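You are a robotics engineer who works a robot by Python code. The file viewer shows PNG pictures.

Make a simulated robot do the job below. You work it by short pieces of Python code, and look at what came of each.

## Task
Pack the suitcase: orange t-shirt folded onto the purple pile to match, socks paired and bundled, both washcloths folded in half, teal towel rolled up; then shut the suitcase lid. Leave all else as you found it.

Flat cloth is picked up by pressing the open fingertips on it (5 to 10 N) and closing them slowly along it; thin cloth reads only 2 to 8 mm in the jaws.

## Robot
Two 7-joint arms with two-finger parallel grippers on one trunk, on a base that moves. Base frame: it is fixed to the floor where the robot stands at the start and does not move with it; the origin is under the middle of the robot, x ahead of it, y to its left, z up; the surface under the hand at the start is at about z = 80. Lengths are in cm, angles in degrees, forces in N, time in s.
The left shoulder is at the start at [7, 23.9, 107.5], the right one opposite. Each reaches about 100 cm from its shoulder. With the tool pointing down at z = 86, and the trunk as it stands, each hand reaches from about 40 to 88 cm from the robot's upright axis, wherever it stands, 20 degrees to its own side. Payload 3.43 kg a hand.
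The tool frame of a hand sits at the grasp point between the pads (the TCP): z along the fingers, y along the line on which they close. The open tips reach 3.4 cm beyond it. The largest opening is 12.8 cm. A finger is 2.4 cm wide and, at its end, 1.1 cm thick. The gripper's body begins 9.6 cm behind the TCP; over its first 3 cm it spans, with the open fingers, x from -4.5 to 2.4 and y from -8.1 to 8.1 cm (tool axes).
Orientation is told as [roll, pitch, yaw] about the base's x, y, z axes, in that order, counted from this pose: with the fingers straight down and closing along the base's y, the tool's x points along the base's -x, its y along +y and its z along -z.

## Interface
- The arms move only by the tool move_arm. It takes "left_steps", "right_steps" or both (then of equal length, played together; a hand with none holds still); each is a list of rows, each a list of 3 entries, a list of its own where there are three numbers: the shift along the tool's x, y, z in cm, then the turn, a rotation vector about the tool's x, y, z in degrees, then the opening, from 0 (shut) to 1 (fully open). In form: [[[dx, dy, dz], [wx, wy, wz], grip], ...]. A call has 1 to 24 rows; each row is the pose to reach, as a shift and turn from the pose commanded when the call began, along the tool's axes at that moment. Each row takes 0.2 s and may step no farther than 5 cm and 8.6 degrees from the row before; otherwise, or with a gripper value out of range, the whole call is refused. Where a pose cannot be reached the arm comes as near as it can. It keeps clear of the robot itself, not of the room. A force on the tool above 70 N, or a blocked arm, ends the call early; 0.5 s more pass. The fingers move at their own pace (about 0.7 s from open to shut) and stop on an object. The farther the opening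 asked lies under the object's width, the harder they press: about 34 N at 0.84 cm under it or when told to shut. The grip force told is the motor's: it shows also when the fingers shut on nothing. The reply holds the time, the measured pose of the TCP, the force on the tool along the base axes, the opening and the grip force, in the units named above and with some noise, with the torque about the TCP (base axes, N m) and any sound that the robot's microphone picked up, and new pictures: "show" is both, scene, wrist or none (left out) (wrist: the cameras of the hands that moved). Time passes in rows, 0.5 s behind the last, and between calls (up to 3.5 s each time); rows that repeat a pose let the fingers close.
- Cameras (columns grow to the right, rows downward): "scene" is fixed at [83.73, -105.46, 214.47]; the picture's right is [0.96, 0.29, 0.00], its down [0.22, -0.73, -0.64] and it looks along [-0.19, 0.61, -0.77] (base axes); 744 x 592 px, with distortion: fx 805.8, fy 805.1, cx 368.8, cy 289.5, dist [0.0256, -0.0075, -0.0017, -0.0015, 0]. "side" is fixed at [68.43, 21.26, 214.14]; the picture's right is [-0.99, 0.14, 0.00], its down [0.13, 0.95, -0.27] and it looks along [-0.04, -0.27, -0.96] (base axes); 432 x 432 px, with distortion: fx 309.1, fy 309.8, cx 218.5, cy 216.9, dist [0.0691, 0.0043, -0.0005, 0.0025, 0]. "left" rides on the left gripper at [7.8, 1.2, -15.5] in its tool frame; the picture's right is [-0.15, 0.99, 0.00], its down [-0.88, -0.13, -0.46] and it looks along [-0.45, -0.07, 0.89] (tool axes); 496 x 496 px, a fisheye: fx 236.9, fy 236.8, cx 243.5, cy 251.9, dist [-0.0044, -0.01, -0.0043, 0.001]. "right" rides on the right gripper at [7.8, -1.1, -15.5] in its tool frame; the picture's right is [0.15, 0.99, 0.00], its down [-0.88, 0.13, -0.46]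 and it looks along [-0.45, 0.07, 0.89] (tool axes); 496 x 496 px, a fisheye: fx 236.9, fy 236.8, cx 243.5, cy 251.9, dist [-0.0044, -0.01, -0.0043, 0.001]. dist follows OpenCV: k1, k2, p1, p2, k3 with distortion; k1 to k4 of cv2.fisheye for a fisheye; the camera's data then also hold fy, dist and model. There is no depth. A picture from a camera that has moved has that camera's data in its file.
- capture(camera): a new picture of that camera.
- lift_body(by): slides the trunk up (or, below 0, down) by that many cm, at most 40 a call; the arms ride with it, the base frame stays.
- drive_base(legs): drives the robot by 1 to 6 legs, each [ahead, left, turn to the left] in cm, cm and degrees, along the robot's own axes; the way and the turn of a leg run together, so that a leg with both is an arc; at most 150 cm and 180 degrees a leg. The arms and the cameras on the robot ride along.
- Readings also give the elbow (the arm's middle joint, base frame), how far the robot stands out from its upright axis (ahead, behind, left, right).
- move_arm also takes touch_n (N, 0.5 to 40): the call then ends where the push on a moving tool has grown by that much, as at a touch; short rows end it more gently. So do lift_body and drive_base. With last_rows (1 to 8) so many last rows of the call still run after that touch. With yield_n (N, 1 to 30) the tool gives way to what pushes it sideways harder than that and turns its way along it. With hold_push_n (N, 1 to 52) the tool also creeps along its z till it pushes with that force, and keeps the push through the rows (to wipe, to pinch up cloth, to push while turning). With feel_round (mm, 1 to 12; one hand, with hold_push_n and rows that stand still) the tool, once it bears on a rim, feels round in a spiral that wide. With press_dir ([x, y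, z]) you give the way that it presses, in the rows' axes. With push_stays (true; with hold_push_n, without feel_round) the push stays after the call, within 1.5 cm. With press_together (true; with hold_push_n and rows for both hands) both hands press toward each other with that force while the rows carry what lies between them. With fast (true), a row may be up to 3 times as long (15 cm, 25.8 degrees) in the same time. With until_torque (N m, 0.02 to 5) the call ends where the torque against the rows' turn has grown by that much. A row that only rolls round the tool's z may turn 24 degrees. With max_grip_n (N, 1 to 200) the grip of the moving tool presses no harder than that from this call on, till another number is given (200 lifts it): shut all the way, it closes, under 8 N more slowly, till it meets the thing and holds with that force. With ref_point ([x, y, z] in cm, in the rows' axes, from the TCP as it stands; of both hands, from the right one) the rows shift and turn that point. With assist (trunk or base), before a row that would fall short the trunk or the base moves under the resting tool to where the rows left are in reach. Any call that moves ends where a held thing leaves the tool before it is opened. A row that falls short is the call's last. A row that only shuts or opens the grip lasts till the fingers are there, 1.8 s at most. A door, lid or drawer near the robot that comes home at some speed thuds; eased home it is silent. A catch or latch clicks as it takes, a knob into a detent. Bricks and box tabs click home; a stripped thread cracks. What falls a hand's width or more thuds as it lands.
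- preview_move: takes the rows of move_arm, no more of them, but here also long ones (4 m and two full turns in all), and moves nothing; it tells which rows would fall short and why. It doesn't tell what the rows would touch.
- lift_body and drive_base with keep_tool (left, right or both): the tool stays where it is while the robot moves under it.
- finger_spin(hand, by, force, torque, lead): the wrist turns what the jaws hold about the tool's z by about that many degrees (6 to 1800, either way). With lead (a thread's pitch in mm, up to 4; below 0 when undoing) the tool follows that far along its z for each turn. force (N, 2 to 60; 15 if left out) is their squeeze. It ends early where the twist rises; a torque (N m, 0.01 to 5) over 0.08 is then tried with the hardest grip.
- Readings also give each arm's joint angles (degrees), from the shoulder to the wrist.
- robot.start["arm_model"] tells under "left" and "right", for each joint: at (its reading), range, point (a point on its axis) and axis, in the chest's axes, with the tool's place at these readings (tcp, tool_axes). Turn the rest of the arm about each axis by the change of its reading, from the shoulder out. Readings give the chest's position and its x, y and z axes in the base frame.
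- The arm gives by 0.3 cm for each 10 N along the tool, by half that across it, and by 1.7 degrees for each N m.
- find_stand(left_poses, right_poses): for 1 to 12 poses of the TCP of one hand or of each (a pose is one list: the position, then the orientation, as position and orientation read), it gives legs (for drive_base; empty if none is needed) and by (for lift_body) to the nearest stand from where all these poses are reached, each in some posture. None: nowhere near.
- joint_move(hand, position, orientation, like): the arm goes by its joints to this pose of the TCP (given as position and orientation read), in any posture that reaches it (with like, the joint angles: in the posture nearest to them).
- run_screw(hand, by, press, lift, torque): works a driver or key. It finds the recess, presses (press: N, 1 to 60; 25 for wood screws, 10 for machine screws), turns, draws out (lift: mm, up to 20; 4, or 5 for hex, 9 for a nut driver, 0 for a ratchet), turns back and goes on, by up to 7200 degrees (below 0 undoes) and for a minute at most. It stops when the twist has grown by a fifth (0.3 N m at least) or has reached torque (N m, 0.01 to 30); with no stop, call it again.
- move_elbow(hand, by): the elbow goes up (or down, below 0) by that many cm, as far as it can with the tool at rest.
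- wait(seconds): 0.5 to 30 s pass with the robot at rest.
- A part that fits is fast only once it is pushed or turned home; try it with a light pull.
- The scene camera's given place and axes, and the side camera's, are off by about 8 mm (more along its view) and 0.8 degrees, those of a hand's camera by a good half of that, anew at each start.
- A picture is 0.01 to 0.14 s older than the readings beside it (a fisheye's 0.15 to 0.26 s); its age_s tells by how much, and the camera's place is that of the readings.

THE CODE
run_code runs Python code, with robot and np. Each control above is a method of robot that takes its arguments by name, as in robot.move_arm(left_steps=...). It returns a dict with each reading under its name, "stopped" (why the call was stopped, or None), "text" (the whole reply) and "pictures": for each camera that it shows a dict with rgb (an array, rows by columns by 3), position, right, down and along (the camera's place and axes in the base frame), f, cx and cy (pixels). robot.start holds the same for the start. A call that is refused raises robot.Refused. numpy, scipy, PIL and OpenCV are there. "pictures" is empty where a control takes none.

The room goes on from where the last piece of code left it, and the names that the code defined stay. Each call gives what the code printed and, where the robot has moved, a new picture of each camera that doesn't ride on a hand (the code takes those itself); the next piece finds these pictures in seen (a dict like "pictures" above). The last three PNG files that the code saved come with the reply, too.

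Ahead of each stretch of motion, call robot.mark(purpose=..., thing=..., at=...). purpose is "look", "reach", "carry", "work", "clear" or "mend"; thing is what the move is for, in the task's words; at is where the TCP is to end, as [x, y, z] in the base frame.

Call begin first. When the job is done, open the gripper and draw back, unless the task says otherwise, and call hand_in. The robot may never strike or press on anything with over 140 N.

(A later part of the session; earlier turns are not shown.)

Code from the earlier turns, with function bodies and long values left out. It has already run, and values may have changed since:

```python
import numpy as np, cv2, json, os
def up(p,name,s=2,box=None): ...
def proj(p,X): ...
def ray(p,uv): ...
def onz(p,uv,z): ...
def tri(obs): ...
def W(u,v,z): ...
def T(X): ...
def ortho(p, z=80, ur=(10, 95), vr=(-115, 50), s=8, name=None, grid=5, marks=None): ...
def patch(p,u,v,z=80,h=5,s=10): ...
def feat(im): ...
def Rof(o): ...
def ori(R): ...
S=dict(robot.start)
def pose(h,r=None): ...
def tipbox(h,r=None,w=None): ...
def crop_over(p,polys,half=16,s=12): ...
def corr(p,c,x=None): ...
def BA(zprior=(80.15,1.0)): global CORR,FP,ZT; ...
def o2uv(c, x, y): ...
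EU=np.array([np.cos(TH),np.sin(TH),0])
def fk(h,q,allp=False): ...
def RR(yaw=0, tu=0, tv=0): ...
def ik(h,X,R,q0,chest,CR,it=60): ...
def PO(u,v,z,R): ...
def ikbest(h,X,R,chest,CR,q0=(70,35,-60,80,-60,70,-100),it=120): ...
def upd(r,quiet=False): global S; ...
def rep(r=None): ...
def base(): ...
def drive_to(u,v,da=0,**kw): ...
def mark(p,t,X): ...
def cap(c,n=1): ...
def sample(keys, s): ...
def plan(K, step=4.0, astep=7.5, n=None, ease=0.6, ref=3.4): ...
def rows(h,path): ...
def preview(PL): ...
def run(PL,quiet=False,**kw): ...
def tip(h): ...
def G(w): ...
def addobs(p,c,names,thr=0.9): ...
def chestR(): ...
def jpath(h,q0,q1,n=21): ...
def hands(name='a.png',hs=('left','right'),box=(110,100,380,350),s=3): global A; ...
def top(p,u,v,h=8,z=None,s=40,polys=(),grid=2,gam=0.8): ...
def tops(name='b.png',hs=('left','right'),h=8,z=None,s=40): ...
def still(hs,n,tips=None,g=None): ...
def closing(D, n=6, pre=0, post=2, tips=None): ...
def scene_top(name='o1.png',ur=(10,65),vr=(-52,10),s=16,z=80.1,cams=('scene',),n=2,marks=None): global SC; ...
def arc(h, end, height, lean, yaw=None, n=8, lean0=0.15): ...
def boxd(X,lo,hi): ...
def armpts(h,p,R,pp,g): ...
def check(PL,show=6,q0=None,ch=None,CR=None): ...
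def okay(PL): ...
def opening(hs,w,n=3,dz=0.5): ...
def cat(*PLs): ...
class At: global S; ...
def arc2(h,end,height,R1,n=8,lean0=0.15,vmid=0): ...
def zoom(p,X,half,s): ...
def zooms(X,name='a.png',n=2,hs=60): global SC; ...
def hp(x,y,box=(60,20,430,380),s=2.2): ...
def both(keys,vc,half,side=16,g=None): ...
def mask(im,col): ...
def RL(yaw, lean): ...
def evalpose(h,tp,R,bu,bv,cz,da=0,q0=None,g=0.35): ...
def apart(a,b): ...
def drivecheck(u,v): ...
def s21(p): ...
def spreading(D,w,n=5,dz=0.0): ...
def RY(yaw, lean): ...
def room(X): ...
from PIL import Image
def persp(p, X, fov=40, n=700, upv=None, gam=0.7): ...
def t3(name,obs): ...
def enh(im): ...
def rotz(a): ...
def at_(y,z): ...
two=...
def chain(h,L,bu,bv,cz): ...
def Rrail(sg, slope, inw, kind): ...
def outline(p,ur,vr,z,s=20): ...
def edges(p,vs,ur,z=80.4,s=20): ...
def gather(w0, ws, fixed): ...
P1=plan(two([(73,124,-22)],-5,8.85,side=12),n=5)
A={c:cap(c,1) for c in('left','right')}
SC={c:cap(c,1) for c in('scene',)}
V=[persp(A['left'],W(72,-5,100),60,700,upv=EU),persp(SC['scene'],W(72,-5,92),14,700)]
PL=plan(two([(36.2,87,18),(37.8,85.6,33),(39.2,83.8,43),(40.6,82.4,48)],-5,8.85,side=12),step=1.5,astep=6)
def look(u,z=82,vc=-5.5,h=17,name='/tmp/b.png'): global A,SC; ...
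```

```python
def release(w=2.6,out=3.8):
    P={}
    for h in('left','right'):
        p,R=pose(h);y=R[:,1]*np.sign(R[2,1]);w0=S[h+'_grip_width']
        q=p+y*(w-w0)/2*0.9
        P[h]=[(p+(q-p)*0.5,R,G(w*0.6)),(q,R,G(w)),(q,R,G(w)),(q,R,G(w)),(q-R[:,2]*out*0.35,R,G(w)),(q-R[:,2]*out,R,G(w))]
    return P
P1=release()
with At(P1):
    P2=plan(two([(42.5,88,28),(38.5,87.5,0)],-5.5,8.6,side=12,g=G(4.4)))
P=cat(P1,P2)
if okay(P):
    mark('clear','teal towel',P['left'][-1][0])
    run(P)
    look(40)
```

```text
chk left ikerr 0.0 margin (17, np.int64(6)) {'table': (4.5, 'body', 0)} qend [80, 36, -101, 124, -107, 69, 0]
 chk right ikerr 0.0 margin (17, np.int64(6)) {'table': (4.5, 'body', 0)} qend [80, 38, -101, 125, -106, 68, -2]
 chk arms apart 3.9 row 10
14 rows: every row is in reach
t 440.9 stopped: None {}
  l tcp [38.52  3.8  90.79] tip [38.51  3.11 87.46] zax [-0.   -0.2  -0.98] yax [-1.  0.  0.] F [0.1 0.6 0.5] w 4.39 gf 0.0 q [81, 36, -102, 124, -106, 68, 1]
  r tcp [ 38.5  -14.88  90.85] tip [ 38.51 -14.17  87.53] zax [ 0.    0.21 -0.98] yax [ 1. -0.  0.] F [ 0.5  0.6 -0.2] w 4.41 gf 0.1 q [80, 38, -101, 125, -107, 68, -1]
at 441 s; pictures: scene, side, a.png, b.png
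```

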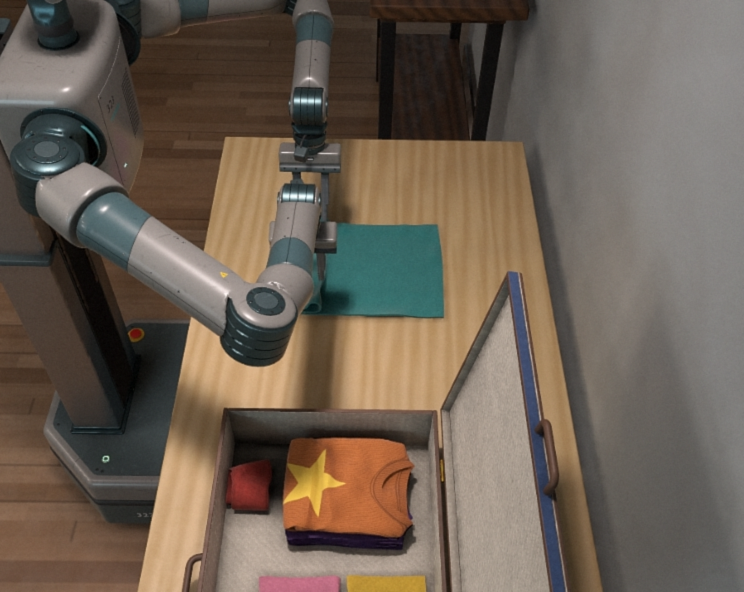

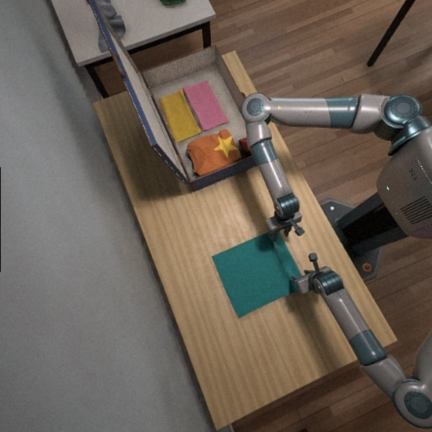

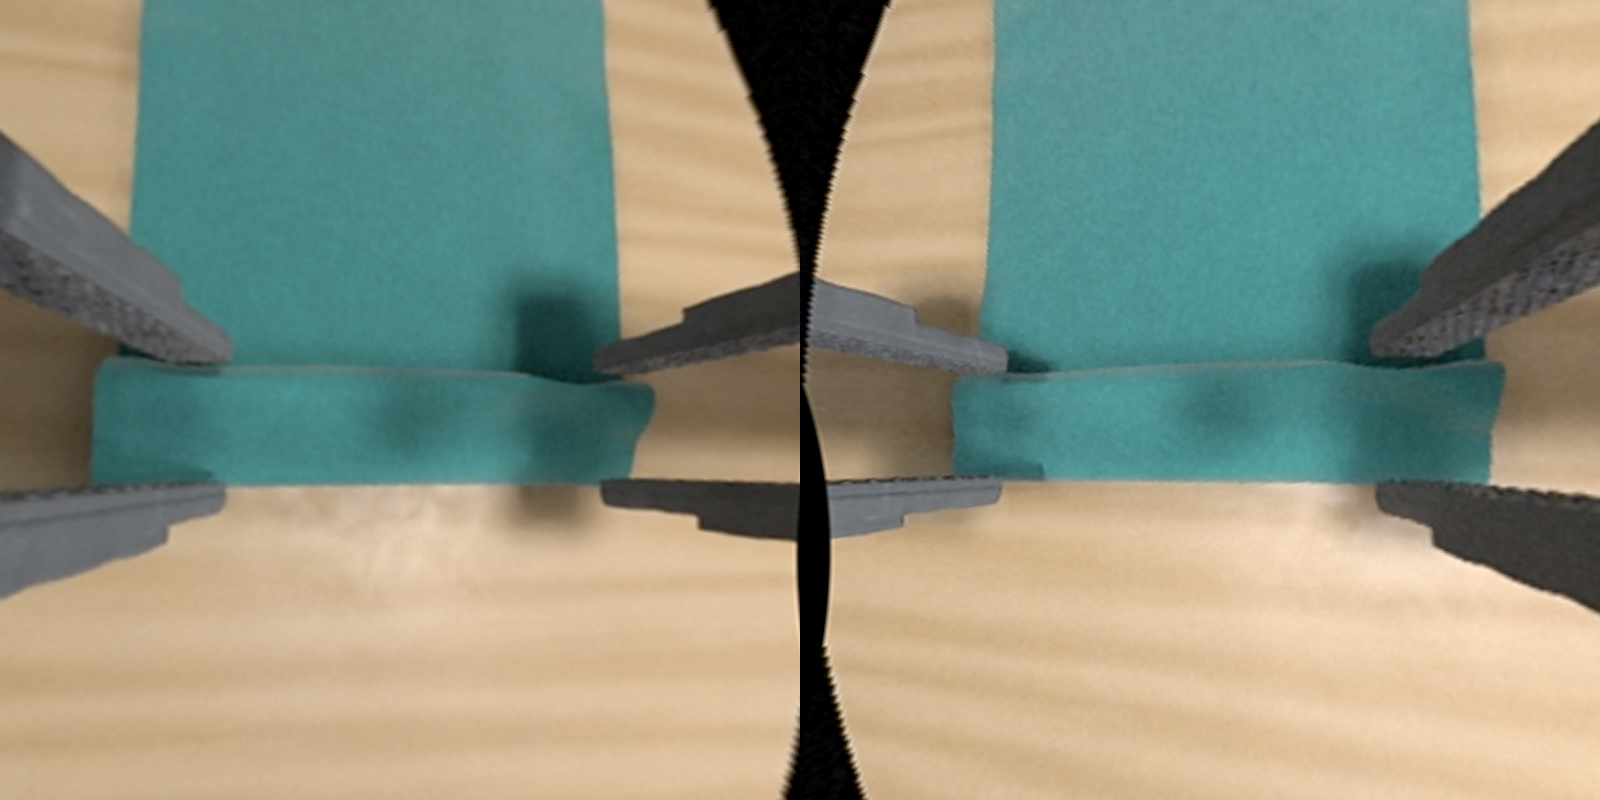

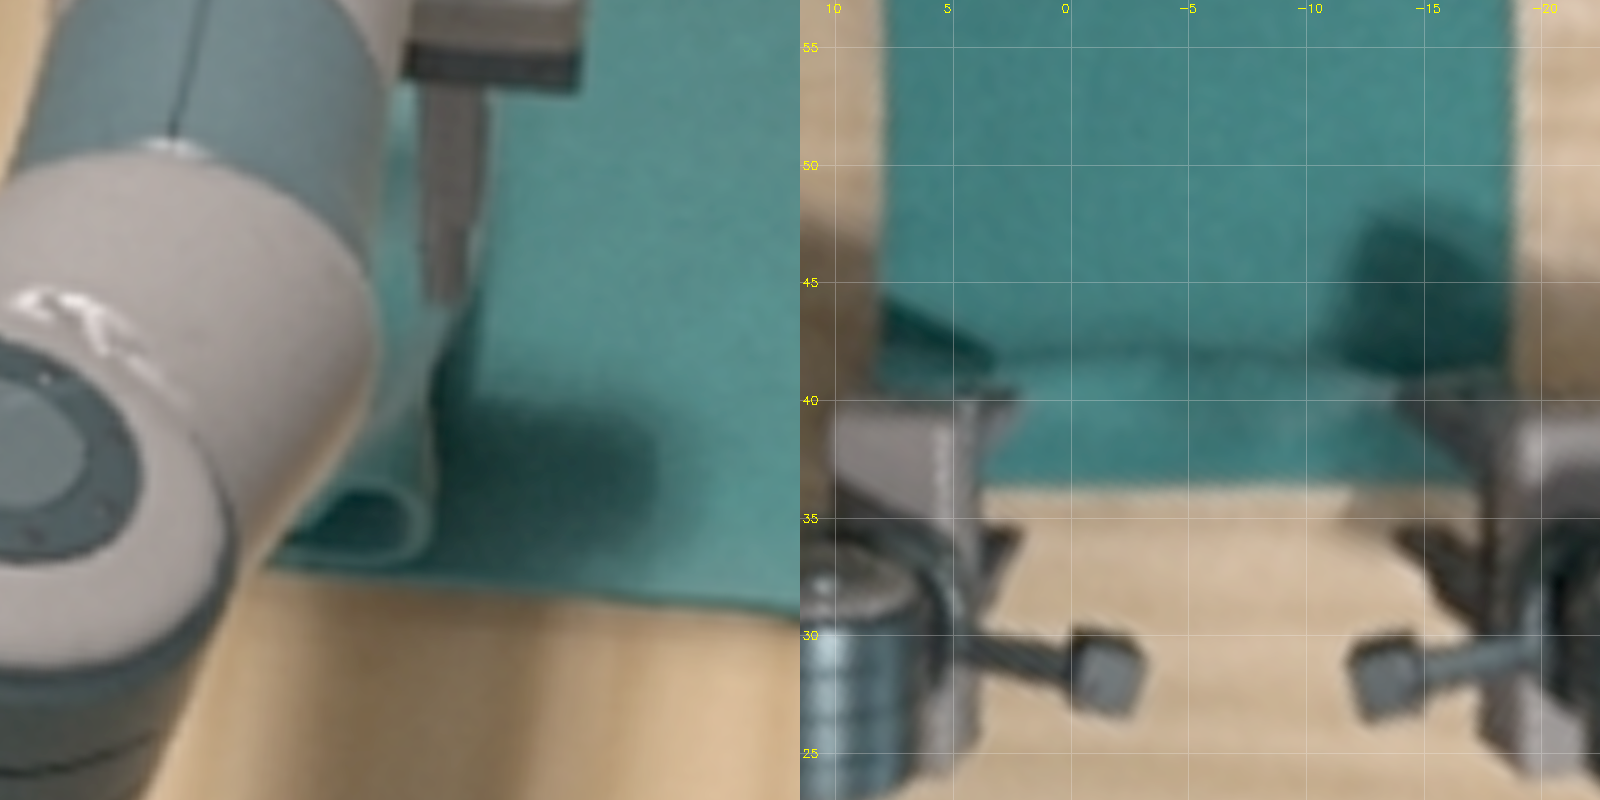

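```python
def fk_keys(pts,w,vc=-5.55,half=7.8,side=13,du=0):
    # pts: (u of the rear finger's inner tip edge, z of its lowest corner, lean)
    ks=[]
    for u,z,tu in pts:
        a=np.radians(-tu);zc=z+max(0,1.1*np.sin(a))+0.27
        ks.append((u+w/2*np.cos(a),zc+w/2*np.sin(a),tu))
    return two(ks,vc,half,side=side,g=G(w),du=du)
P1=plan(fk_keys([(34.6,83.5,-20),(35.3,80.45,-28)],8))
with At(P1):
    P2=plan(fk_keys([(37,80.7,-28),(38.6,81.6,-28),(40.3,82.2,-28),(43,82.4,-28),(46.5,82.3,-28)],8),step=1.0)
P=cat(P1,P2)
print(len(P1['left']),len(P2['left']))
if okay(P):
    mark('work','teal towel',P['left'][-1][0])
    run(P)
    look(43)
```

```text
5 14
 chk left ikerr 0.0 margin (7, np.int64(5)) {} qend [76, 34, -107, 121, -144, 66, 13]
 chk right ikerr 0.0 margin (7, np.int64(4)) {} qend [75, 36, -106, 122, -144, 65, 10]
 chk arms apart 2.9 row 3
19 rows: every row is in reach
t 445.2 stopped: None {}
  l tcp [48.44  3.02 87.91] tip [50.01  2.28 84.99] zax [ 0.46 -0.22 -0.86] yax [-0.88 -0.05 -0.46] F [ 0.2 -0.3 -0.7] w 7.99 gf 0.1 q [76, 34, -106, 122, -144, 67, 12]
  r tcp [ 48.46 -14.03  87.86] tip [ 50.04 -13.3   84.94] zax [ 0.46  0.21 -0.86] yax [ 0.88 -0.05  0.46] F [ 0.6 -0.3 -0.4] w 8.01 gf 0.1 q [76, 36, -106, 122, -144, 66, 10]
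at 445 s; pictures: scene, side, a.png, b.png
```

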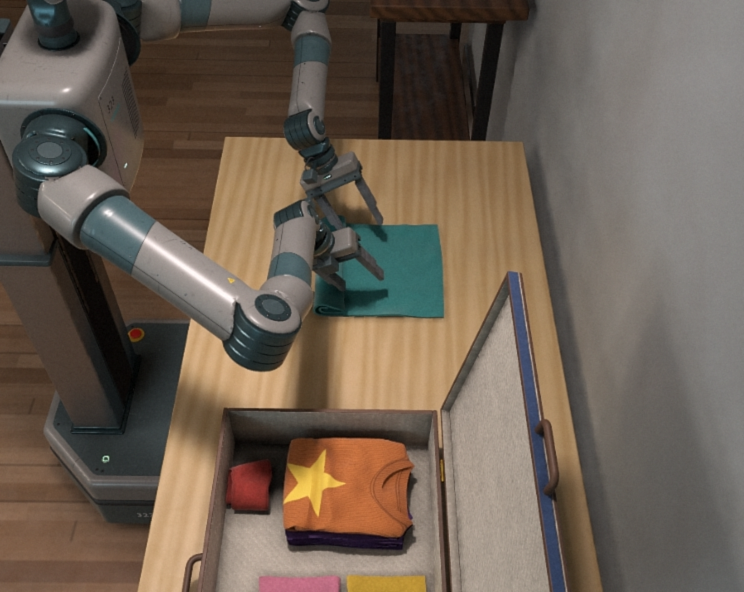

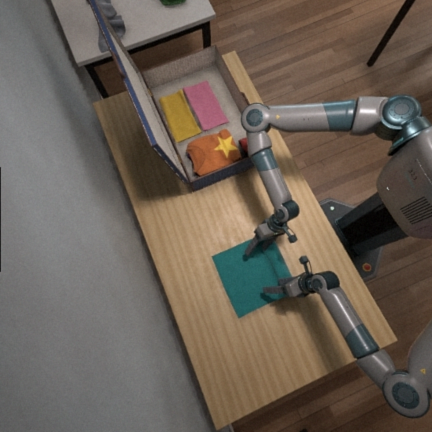

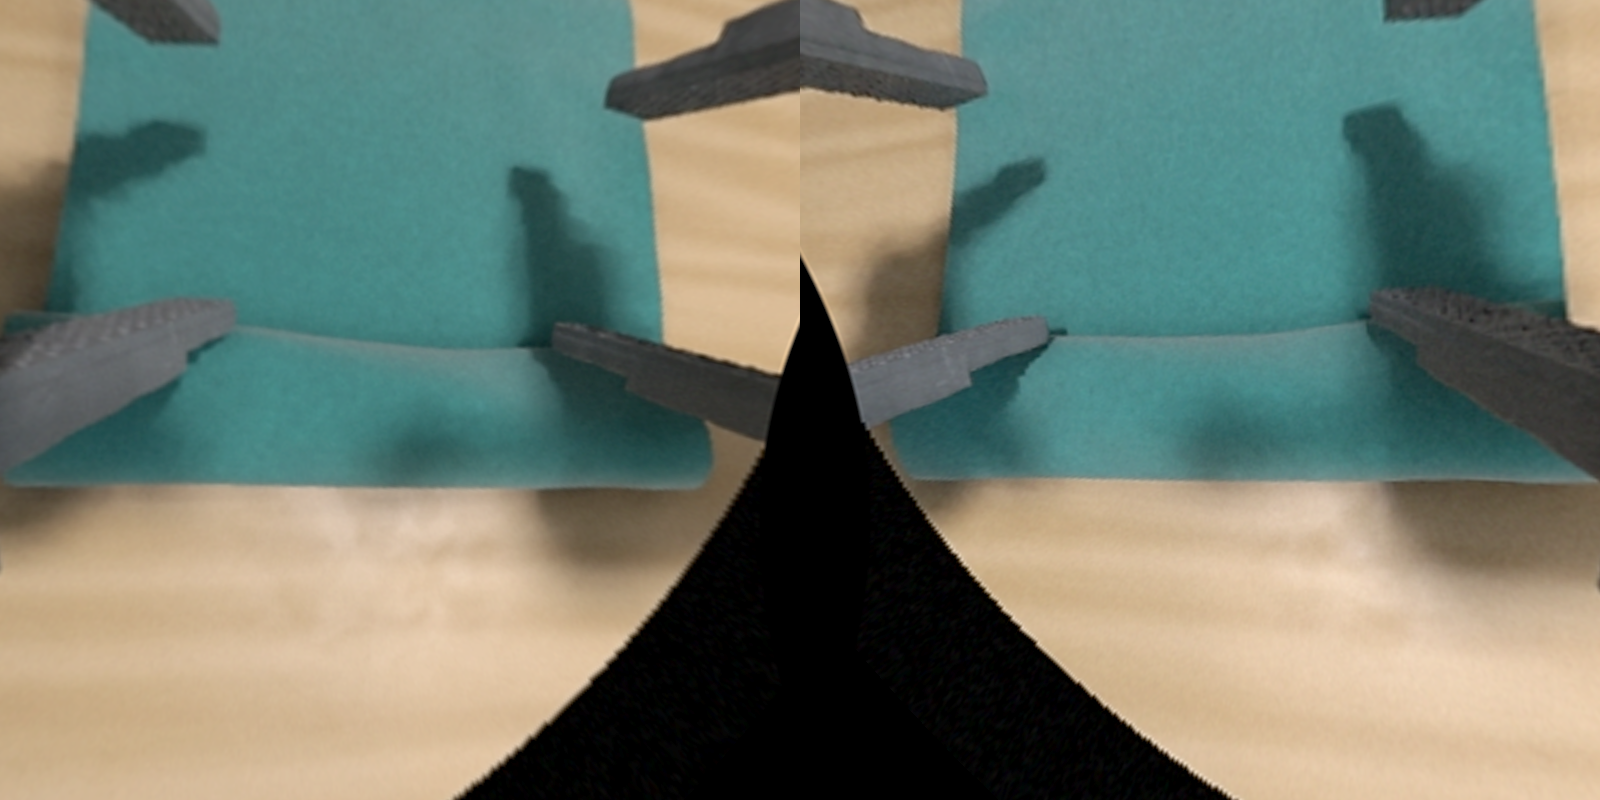

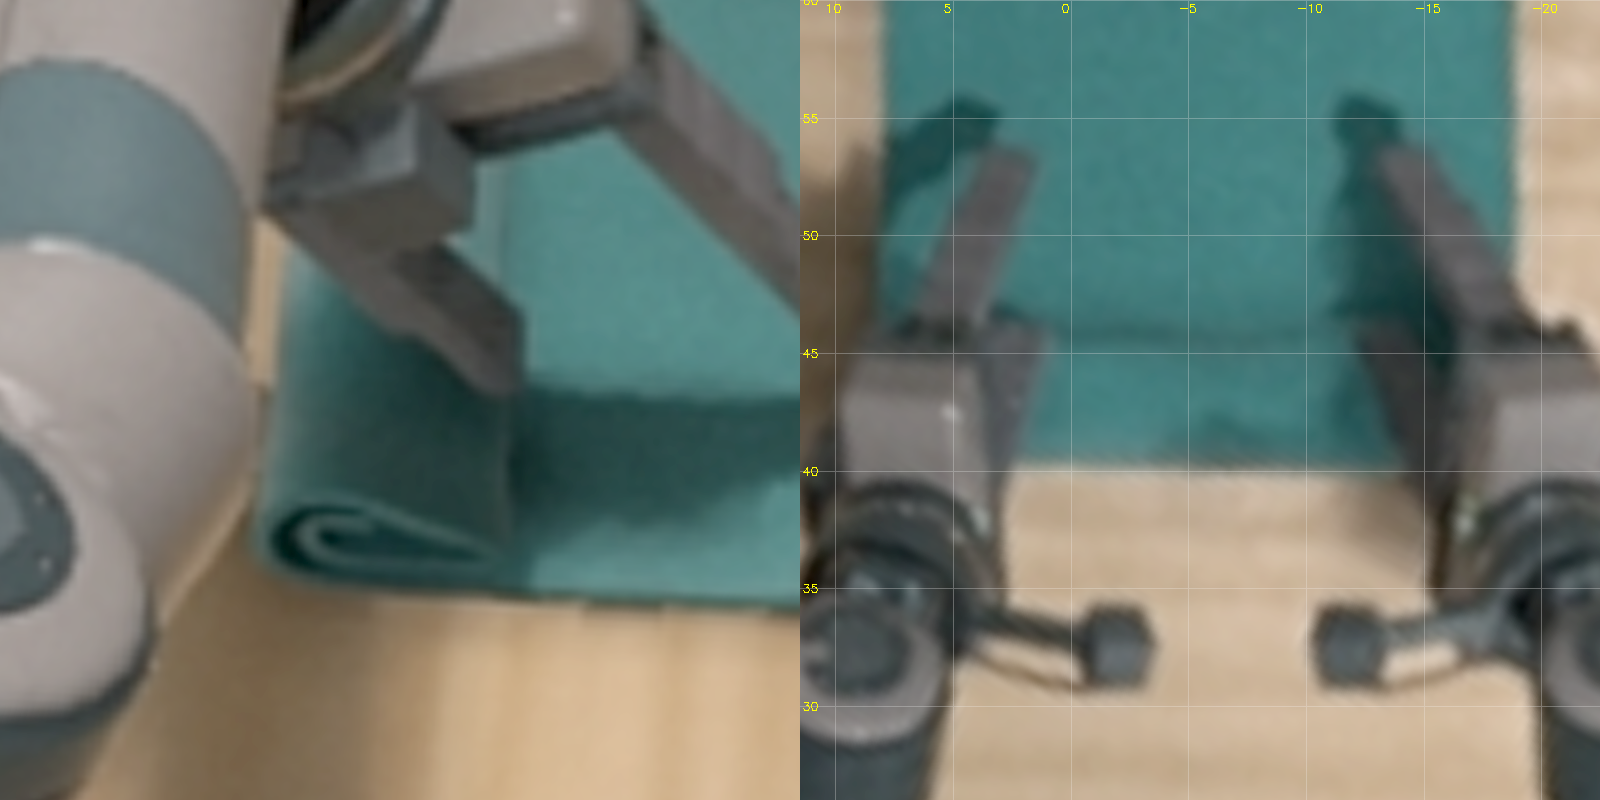

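```python
def stroke(rear,ztop,far=10.8,clear=86,du=0,lean=-28):
    p,R=pose('left');t=tip('left');a=np.radians(-lean);u0=t[0]-4*np.cos(a)
    P1=plan(fk_keys([(u0-0.5,clear-1,lean),(rear+1.2,clear,lean),(rear-1.4,83.5,lean),(rear-1.2,80.45,lean)],8,du=du),step=2.6)
    with At(P1):
        P2=plan(fk_keys([(rear+0.7,80.75,lean),(rear+2.3,80.4+(ztop-80.4)*0.55,lean),(rear+4,ztop-0.3,lean),(rear+7,ztop,lean),(rear+far,ztop-0.2,lean)],8,du=du),step=1.15)
    return cat(P1,P2)
P=stroke(40.0,83.2)
print(len(P['left']))
if okay(P):
    mark('work','teal towel',P['left'][-1][0])
    run(P)
    look(48)
```

```text
20
 chk left ikerr 0.0 margin (10, np.int64(4)) {} qend [78, 33, -106, 115, -139, 62, 7]
 chk right ikerr 0.0 margin (9, np.int64(4)) {} qend [78, 35, -106, 115, -139, 61, 6]
 chk arms apart 2.9 row 0
20 rows: every row is in reach
t 450.0 stopped: None {}
  l tcp [52.75  2.98 88.6 ] tip [54.33  2.25 85.68] zax [ 0.46 -0.22 -0.86] yax [-0.88 -0.05 -0.46] F [-0.3 -0.6 -1.3] w 7.99 gf 0.1 q [78, 33, -106, 115, -139, 62, 8]
  r tcp [ 52.72 -14.1   88.59] tip [ 54.29 -13.33  85.67] zax [ 0.46  0.22 -0.86] yax [ 0.88 -0.05  0.46] F [ 0.4 -0.2 -0.3] w 8.01 gf 0.0 q [78, 36, -105, 116, -140, 61, 6]
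at 450 s; pictures: scene, side, a.png, b.png
```

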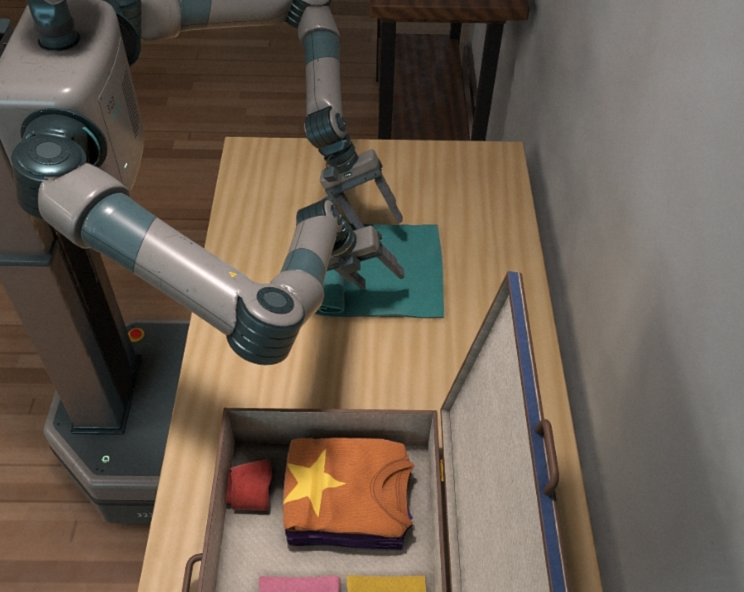

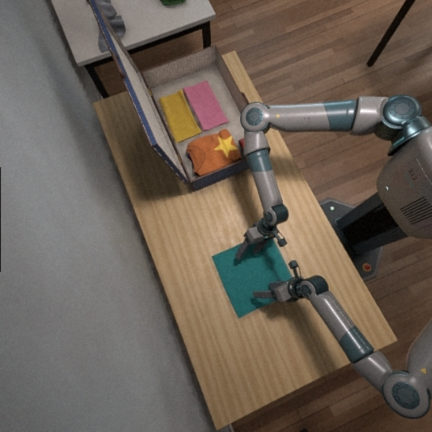

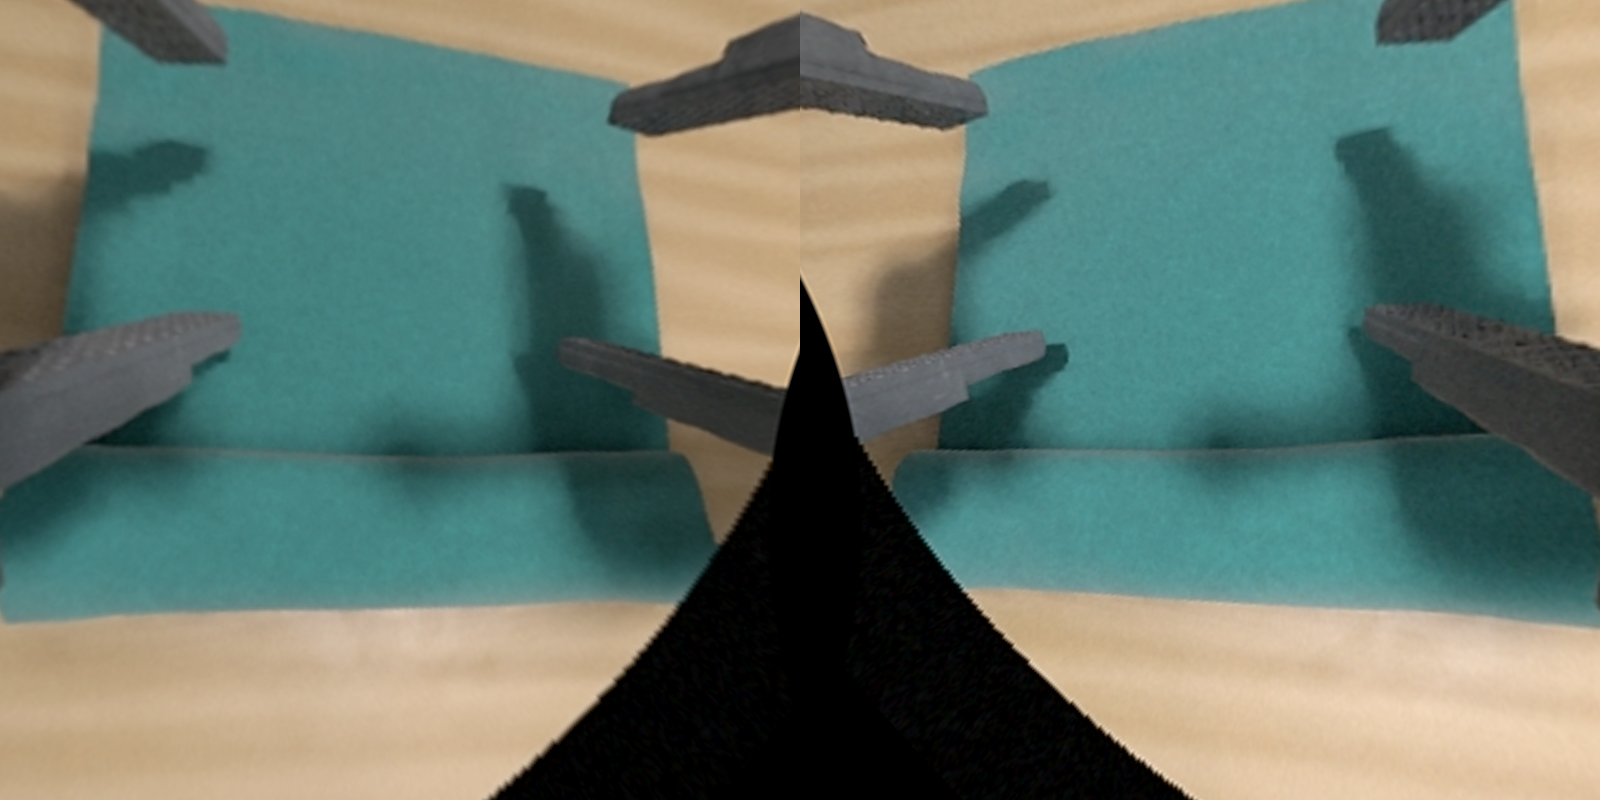

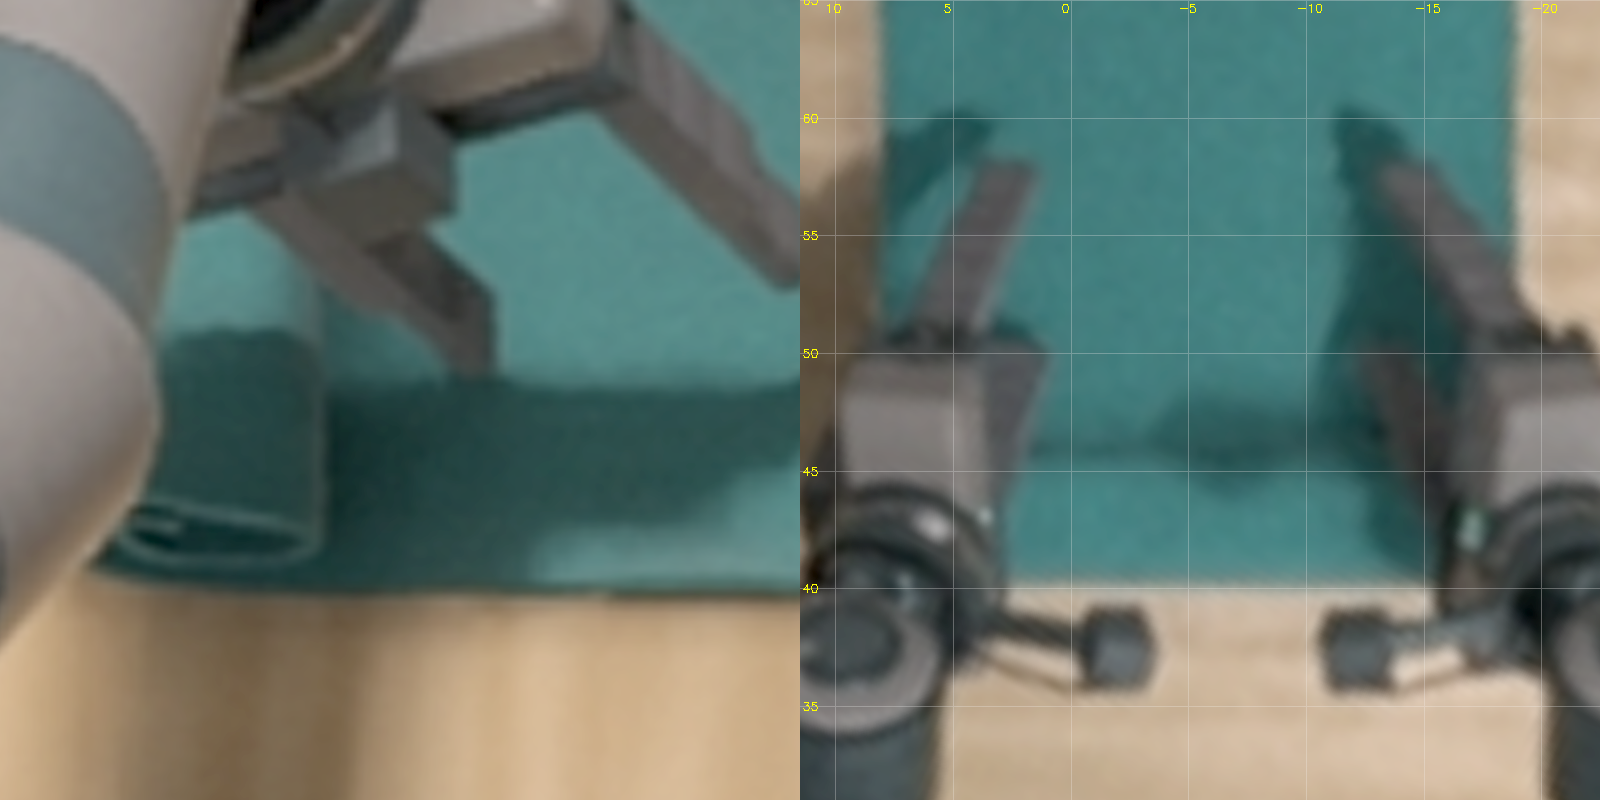

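```python
def back(rear,clear=85.5,lean=-28,du=0):
    t=tip('left');a=np.radians(-lean);u0=t[0]-4*np.cos(a)
    return plan(fk_keys([(u0-0.7,clear-0.7,lean),(rear+1.2,clear,lean),(rear-1.4,83.5,lean),(rear-1.1,80.4,lean)],8,du=du),step=2.8)
def prof_(u,z=82): 
    p=cap('scene',2);return persp(p,W(u,-17,z),5,600)['rgb']
rear=40.2
P1=back(rear)
with At(P1):
    P2=plan(fk_keys([(rear+0.8,80.55,-28),(rear+2.2,81.4,-28),(rear+3.8,82.2,-28),(rear+5.5,82.5,-28)],8),step=1.0)
P=cat(P1,P2)
if okay(P):
    mark('work','teal towel',P['left'][-1][0]+6*EU)
    run(P)
    look(47)
```

```text
chk left ikerr 0.0 margin (10, np.int64(4)) {} qend [77, 34, -107, 123, -145, 67, 14]
 chk right ikerr 0.0 margin (9, np.int64(4)) {} qend [76, 37, -106, 123, -145, 66, 12]
 chk arms apart 2.9 row 8
17 rows: every row is in reach
t 453.8 stopped: None {}
  l tcp [47.63  2.96 88.01] tip [49.23  2.24 85.1 ] zax [ 0.47 -0.21 -0.86] yax [-0.88 -0.06 -0.47] F [ 0.2 -0.7 -0.5] w 7.97 gf 0.1 q [76, 34, -107, 123, -146, 68, 14]
  r tcp [ 47.61 -14.08  88.03] tip [ 49.19 -13.36  85.11] zax [ 0.46  0.21 -0.86] yax [ 0.88 -0.06  0.46] F [ 0.6 -0.3 -0.3] w 8.01 gf 0.1 q [76, 36, -106, 124, -145, 67, 12]
at 454 s; pictures: scene, side, a.png, b.png
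```

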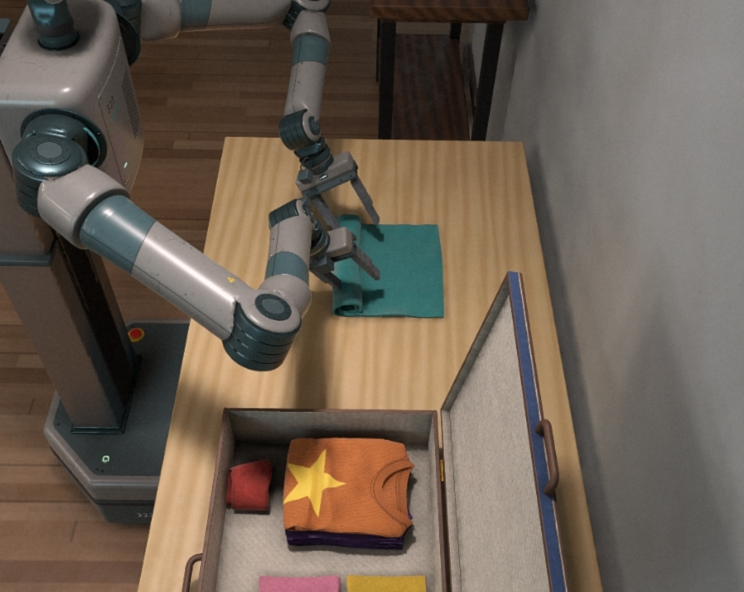

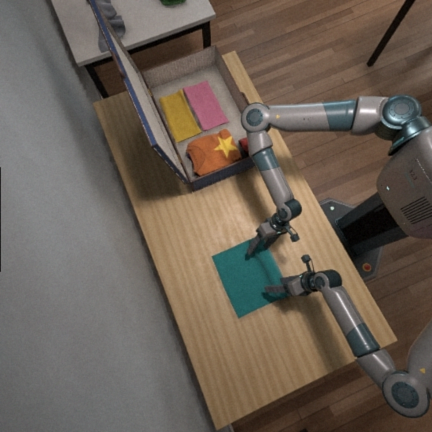

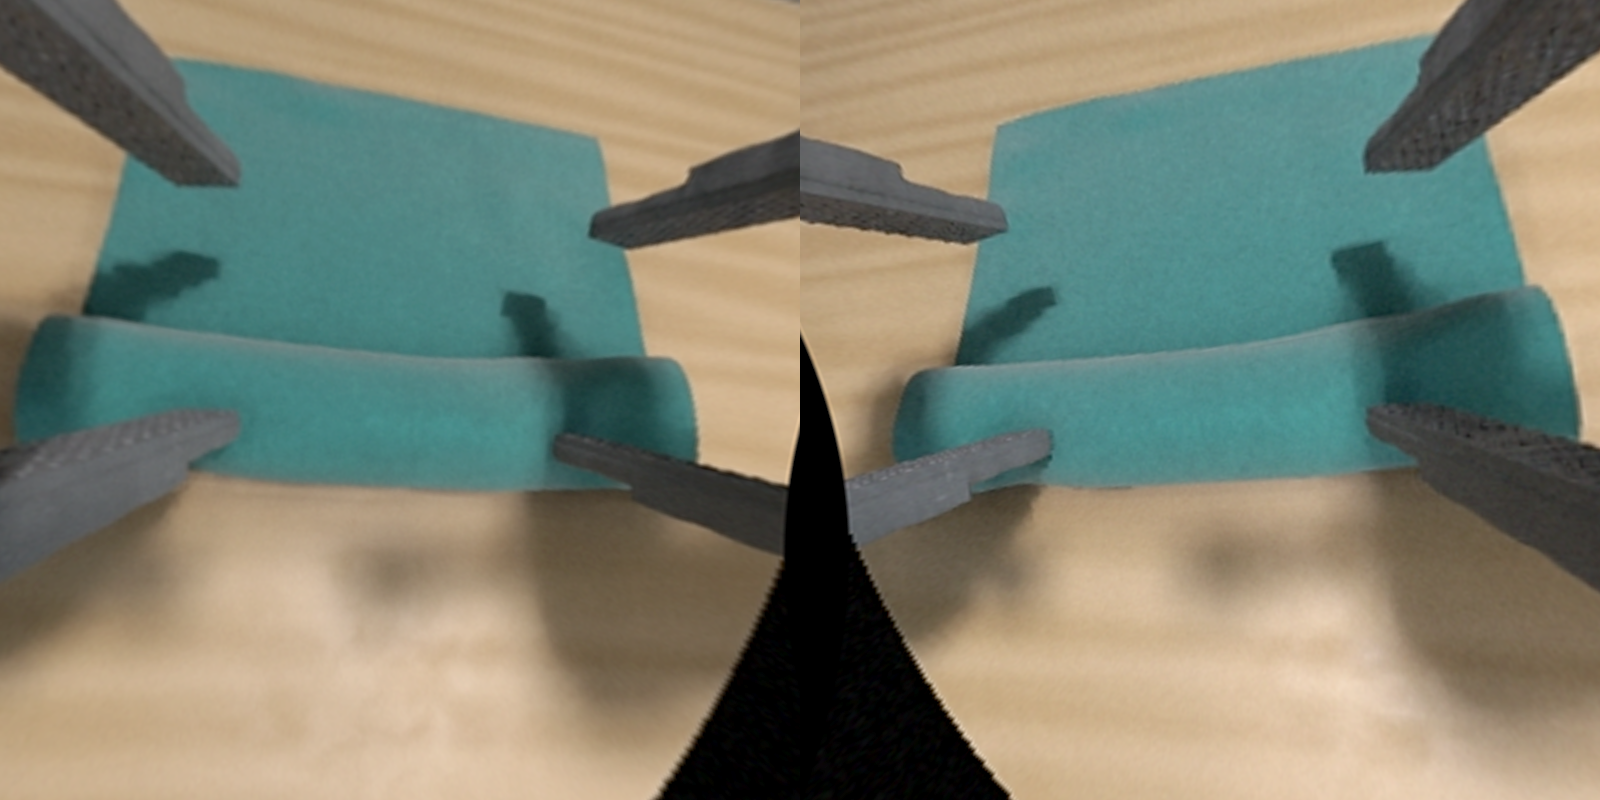

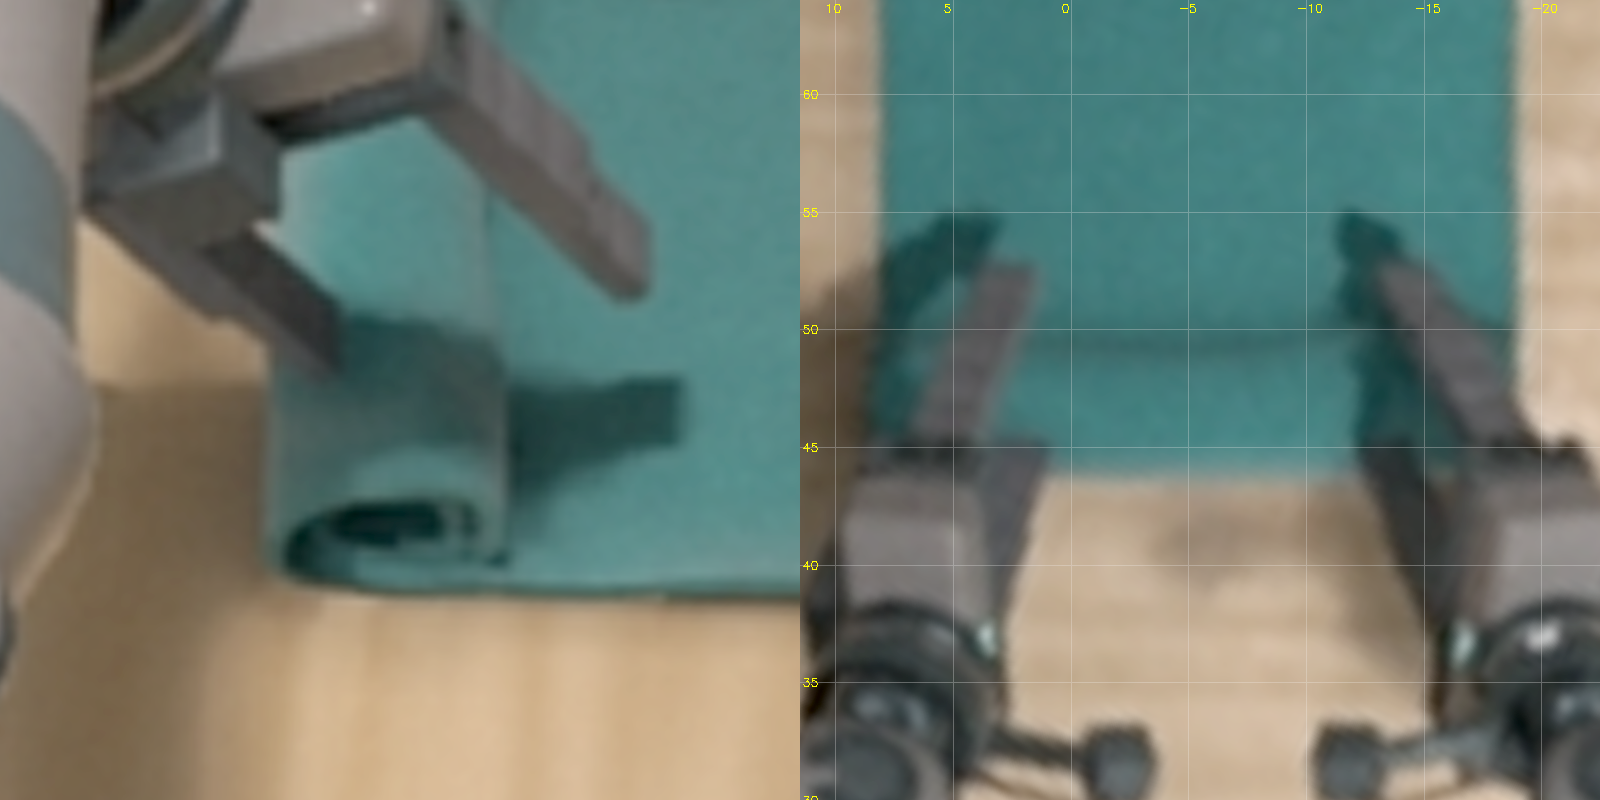

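```python
P=plan(fk_keys([(48,82.6,-28),(51,82.5,-28),(53,82.3,-28)],8),step=1.1)
run(P)
look(50)
```

```text
t 456.1 stopped: None {}
  l tcp [54.96  3.   87.96] tip [56.54  2.26 85.04] zax [ 0.47 -0.22 -0.86] yax [-0.88 -0.05 -0.47] F [-0.3 -1.2  0.2] w 7.99 gf 0.0 q [79, 32, -107, 111, -138, 59, 6]
  r tcp [ 54.97 -14.07  87.93] tip [ 56.57 -13.34  85.02] zax [ 0.47  0.22 -0.86] yax [ 0.88 -0.05  0.47] F [ 0.5 -0.2 -0.5] w 8.01 gf 0.0 q [78, 34, -106, 112, -138, 59, 4]
at 456 s; pictures: scene, side, a.png, b.png
```

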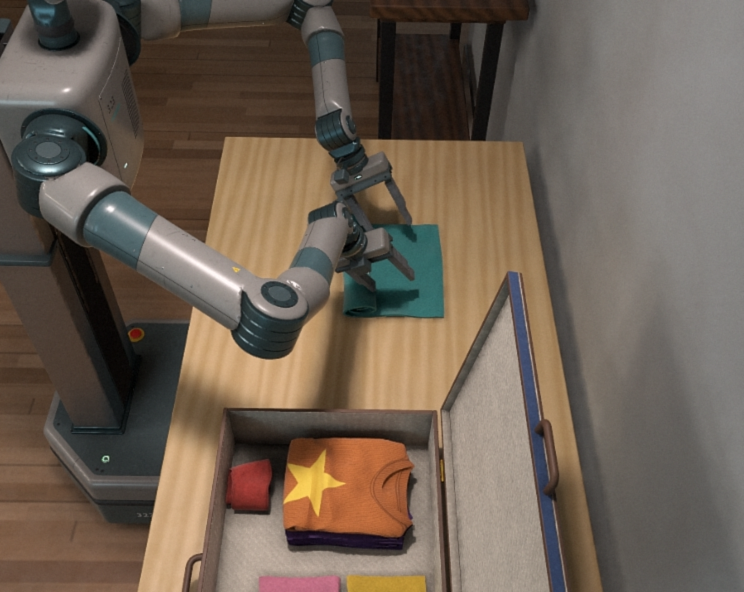

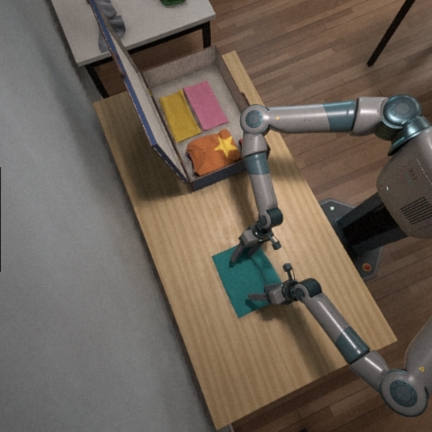

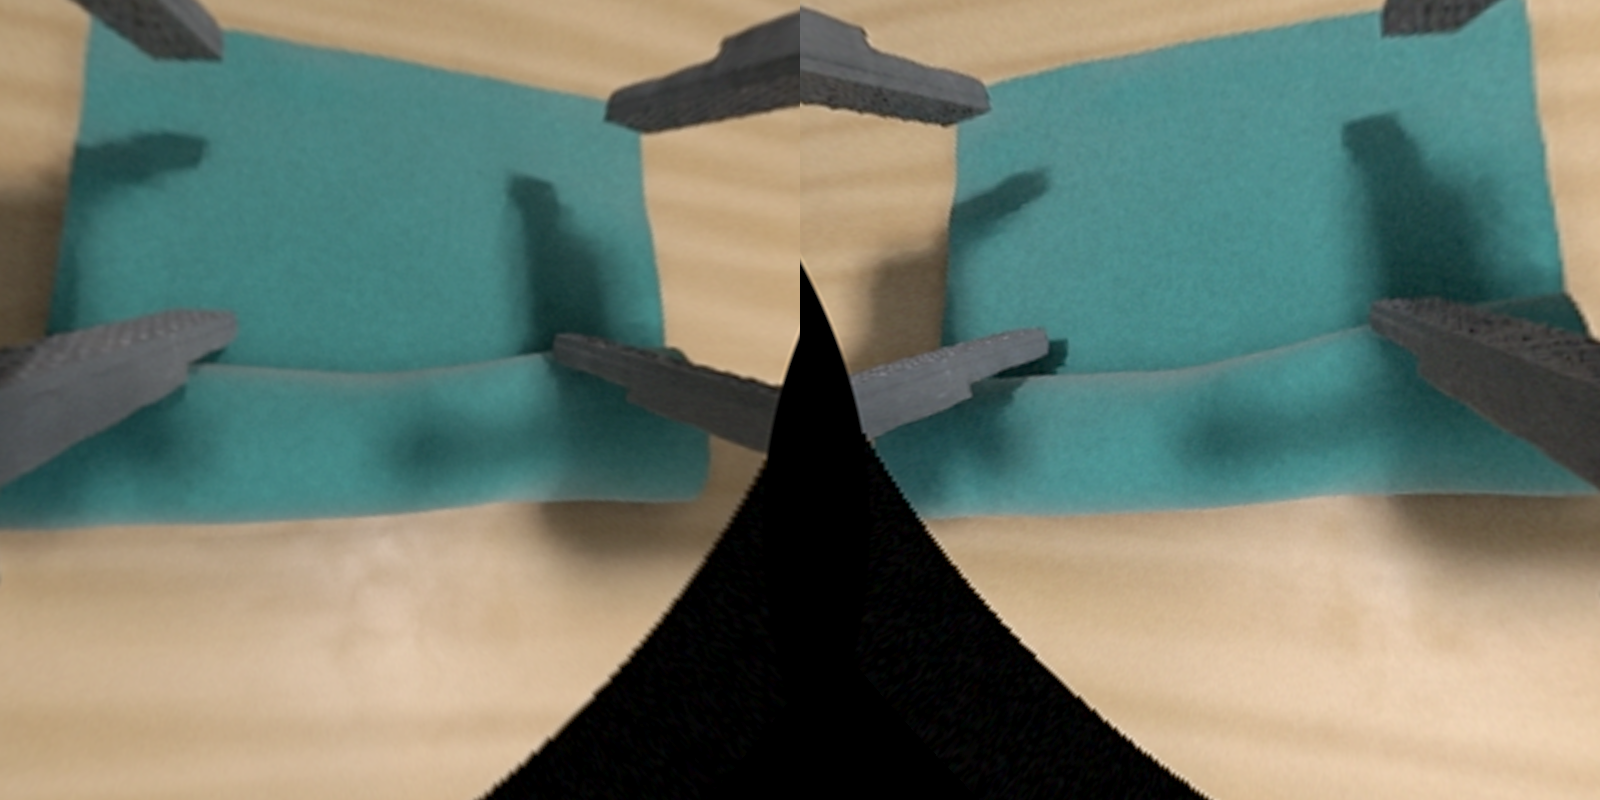

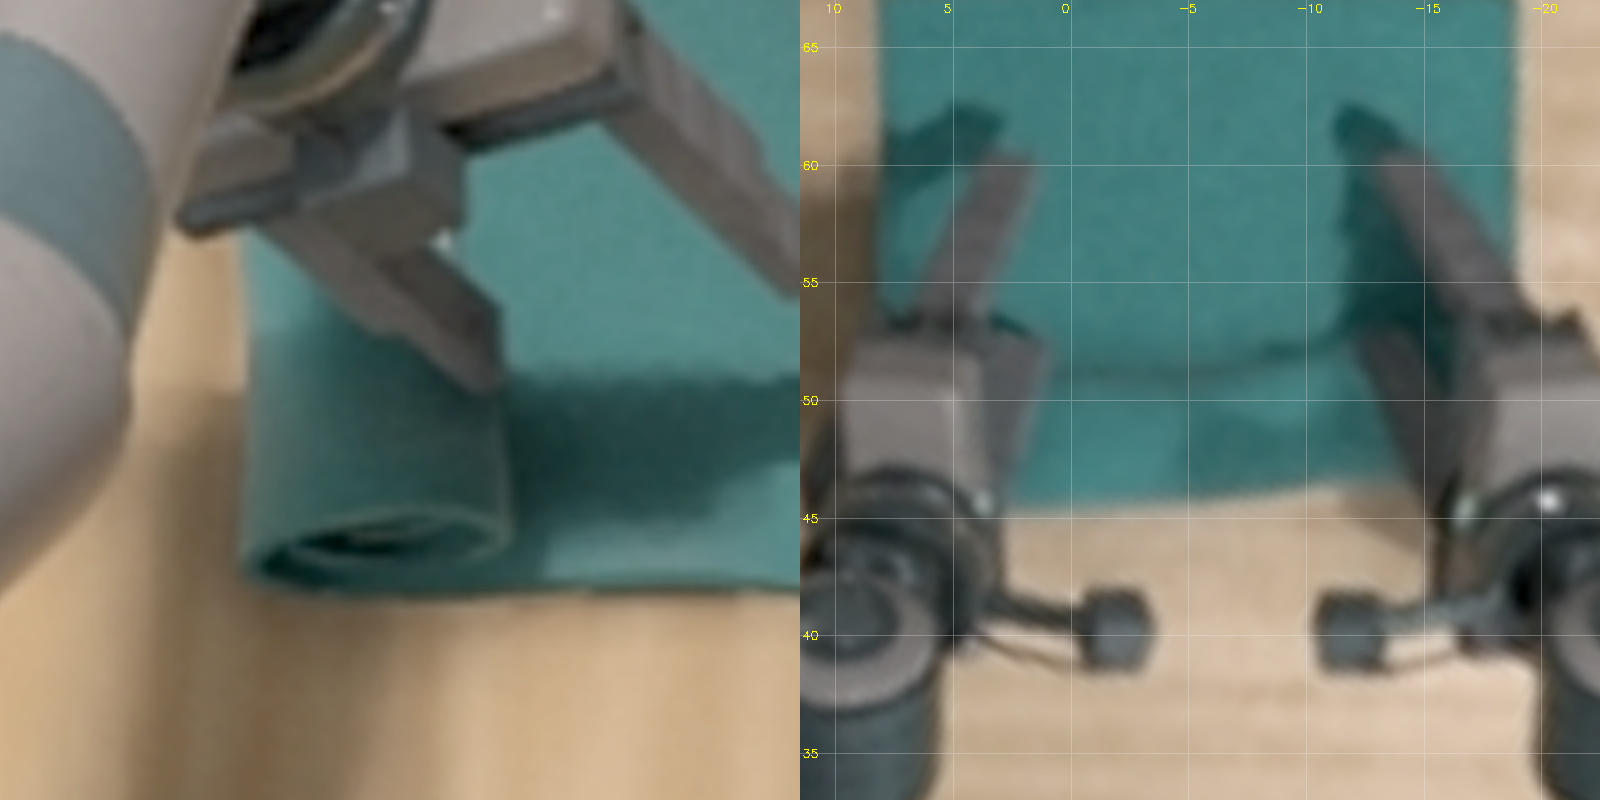

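```python
def back(rear,clear=85.6,lean=-28,du=0):
    t=tip('left');a=np.radians(-lean);u0=t[0]-4*np.cos(a)
    return plan(fk_keys([(u0-0.3,clear-0.6,lean),(rear+1.5,clear,lean),(rear-1.4,83.7,lean),(rear-1.1,80.4,lean)],8,du=du),step=2.8)
def stroke(rear,zt,far,clear=85.6,du=0):
    P1=back(rear,clear,du=du)
    with At(P1):
        P2=plan(fk_keys([(rear+0.8,80.55,-28),(rear+2.4,80.55+0.42*(zt-80.55),-28),(rear+4.2,zt-0.35,-28),(rear+6,zt,-28),(rear+9.5,zt,-28),(rear+far,zt-0.25,-28)],8,du=du),step=1.1)
    return cat(P1,P2)
P=stroke(45.2,82.75,12.4)
print(len(P['left']))
if okay(P):
    mark('work','teal towel',P['left'][-1][0])
    run(P)
    look(55)
```

```text
22
 chk left ikerr 0.0 margin (15, np.int64(5)) {} qend [81, 30, -107, 102, -133, 54, 0]
 chk right ikerr 0.0 margin (15, np.int64(5)) {} qend [80, 32, -106, 103, -132, 53, -2]
 chk arms apart 2.9 row 7
22 rows: every row is in reach
t 461.0 stopped: None {}
  l tcp [59.55  2.94 88.06] tip [61.13  2.2  85.14] zax [ 0.46 -0.22 -0.86] yax [-0.88 -0.05 -0.46] F [-0.2 -1.1 -0.4] w 7.99 gf 0.1 q [81, 30, -108, 102, -133, 54, 0]
  r tcp [ 59.57 -14.03  88.11] tip [ 61.14 -13.31  85.18] zax [ 0.46  0.21 -0.86] yax [ 0.89 -0.06  0.46] F [0.5 0.2 0.2] w 8.01 gf 0.1 q [81, 32, -107, 103, -132, 54, -1]
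at 461 s; pictures: scene, side, a.png, b.png
```

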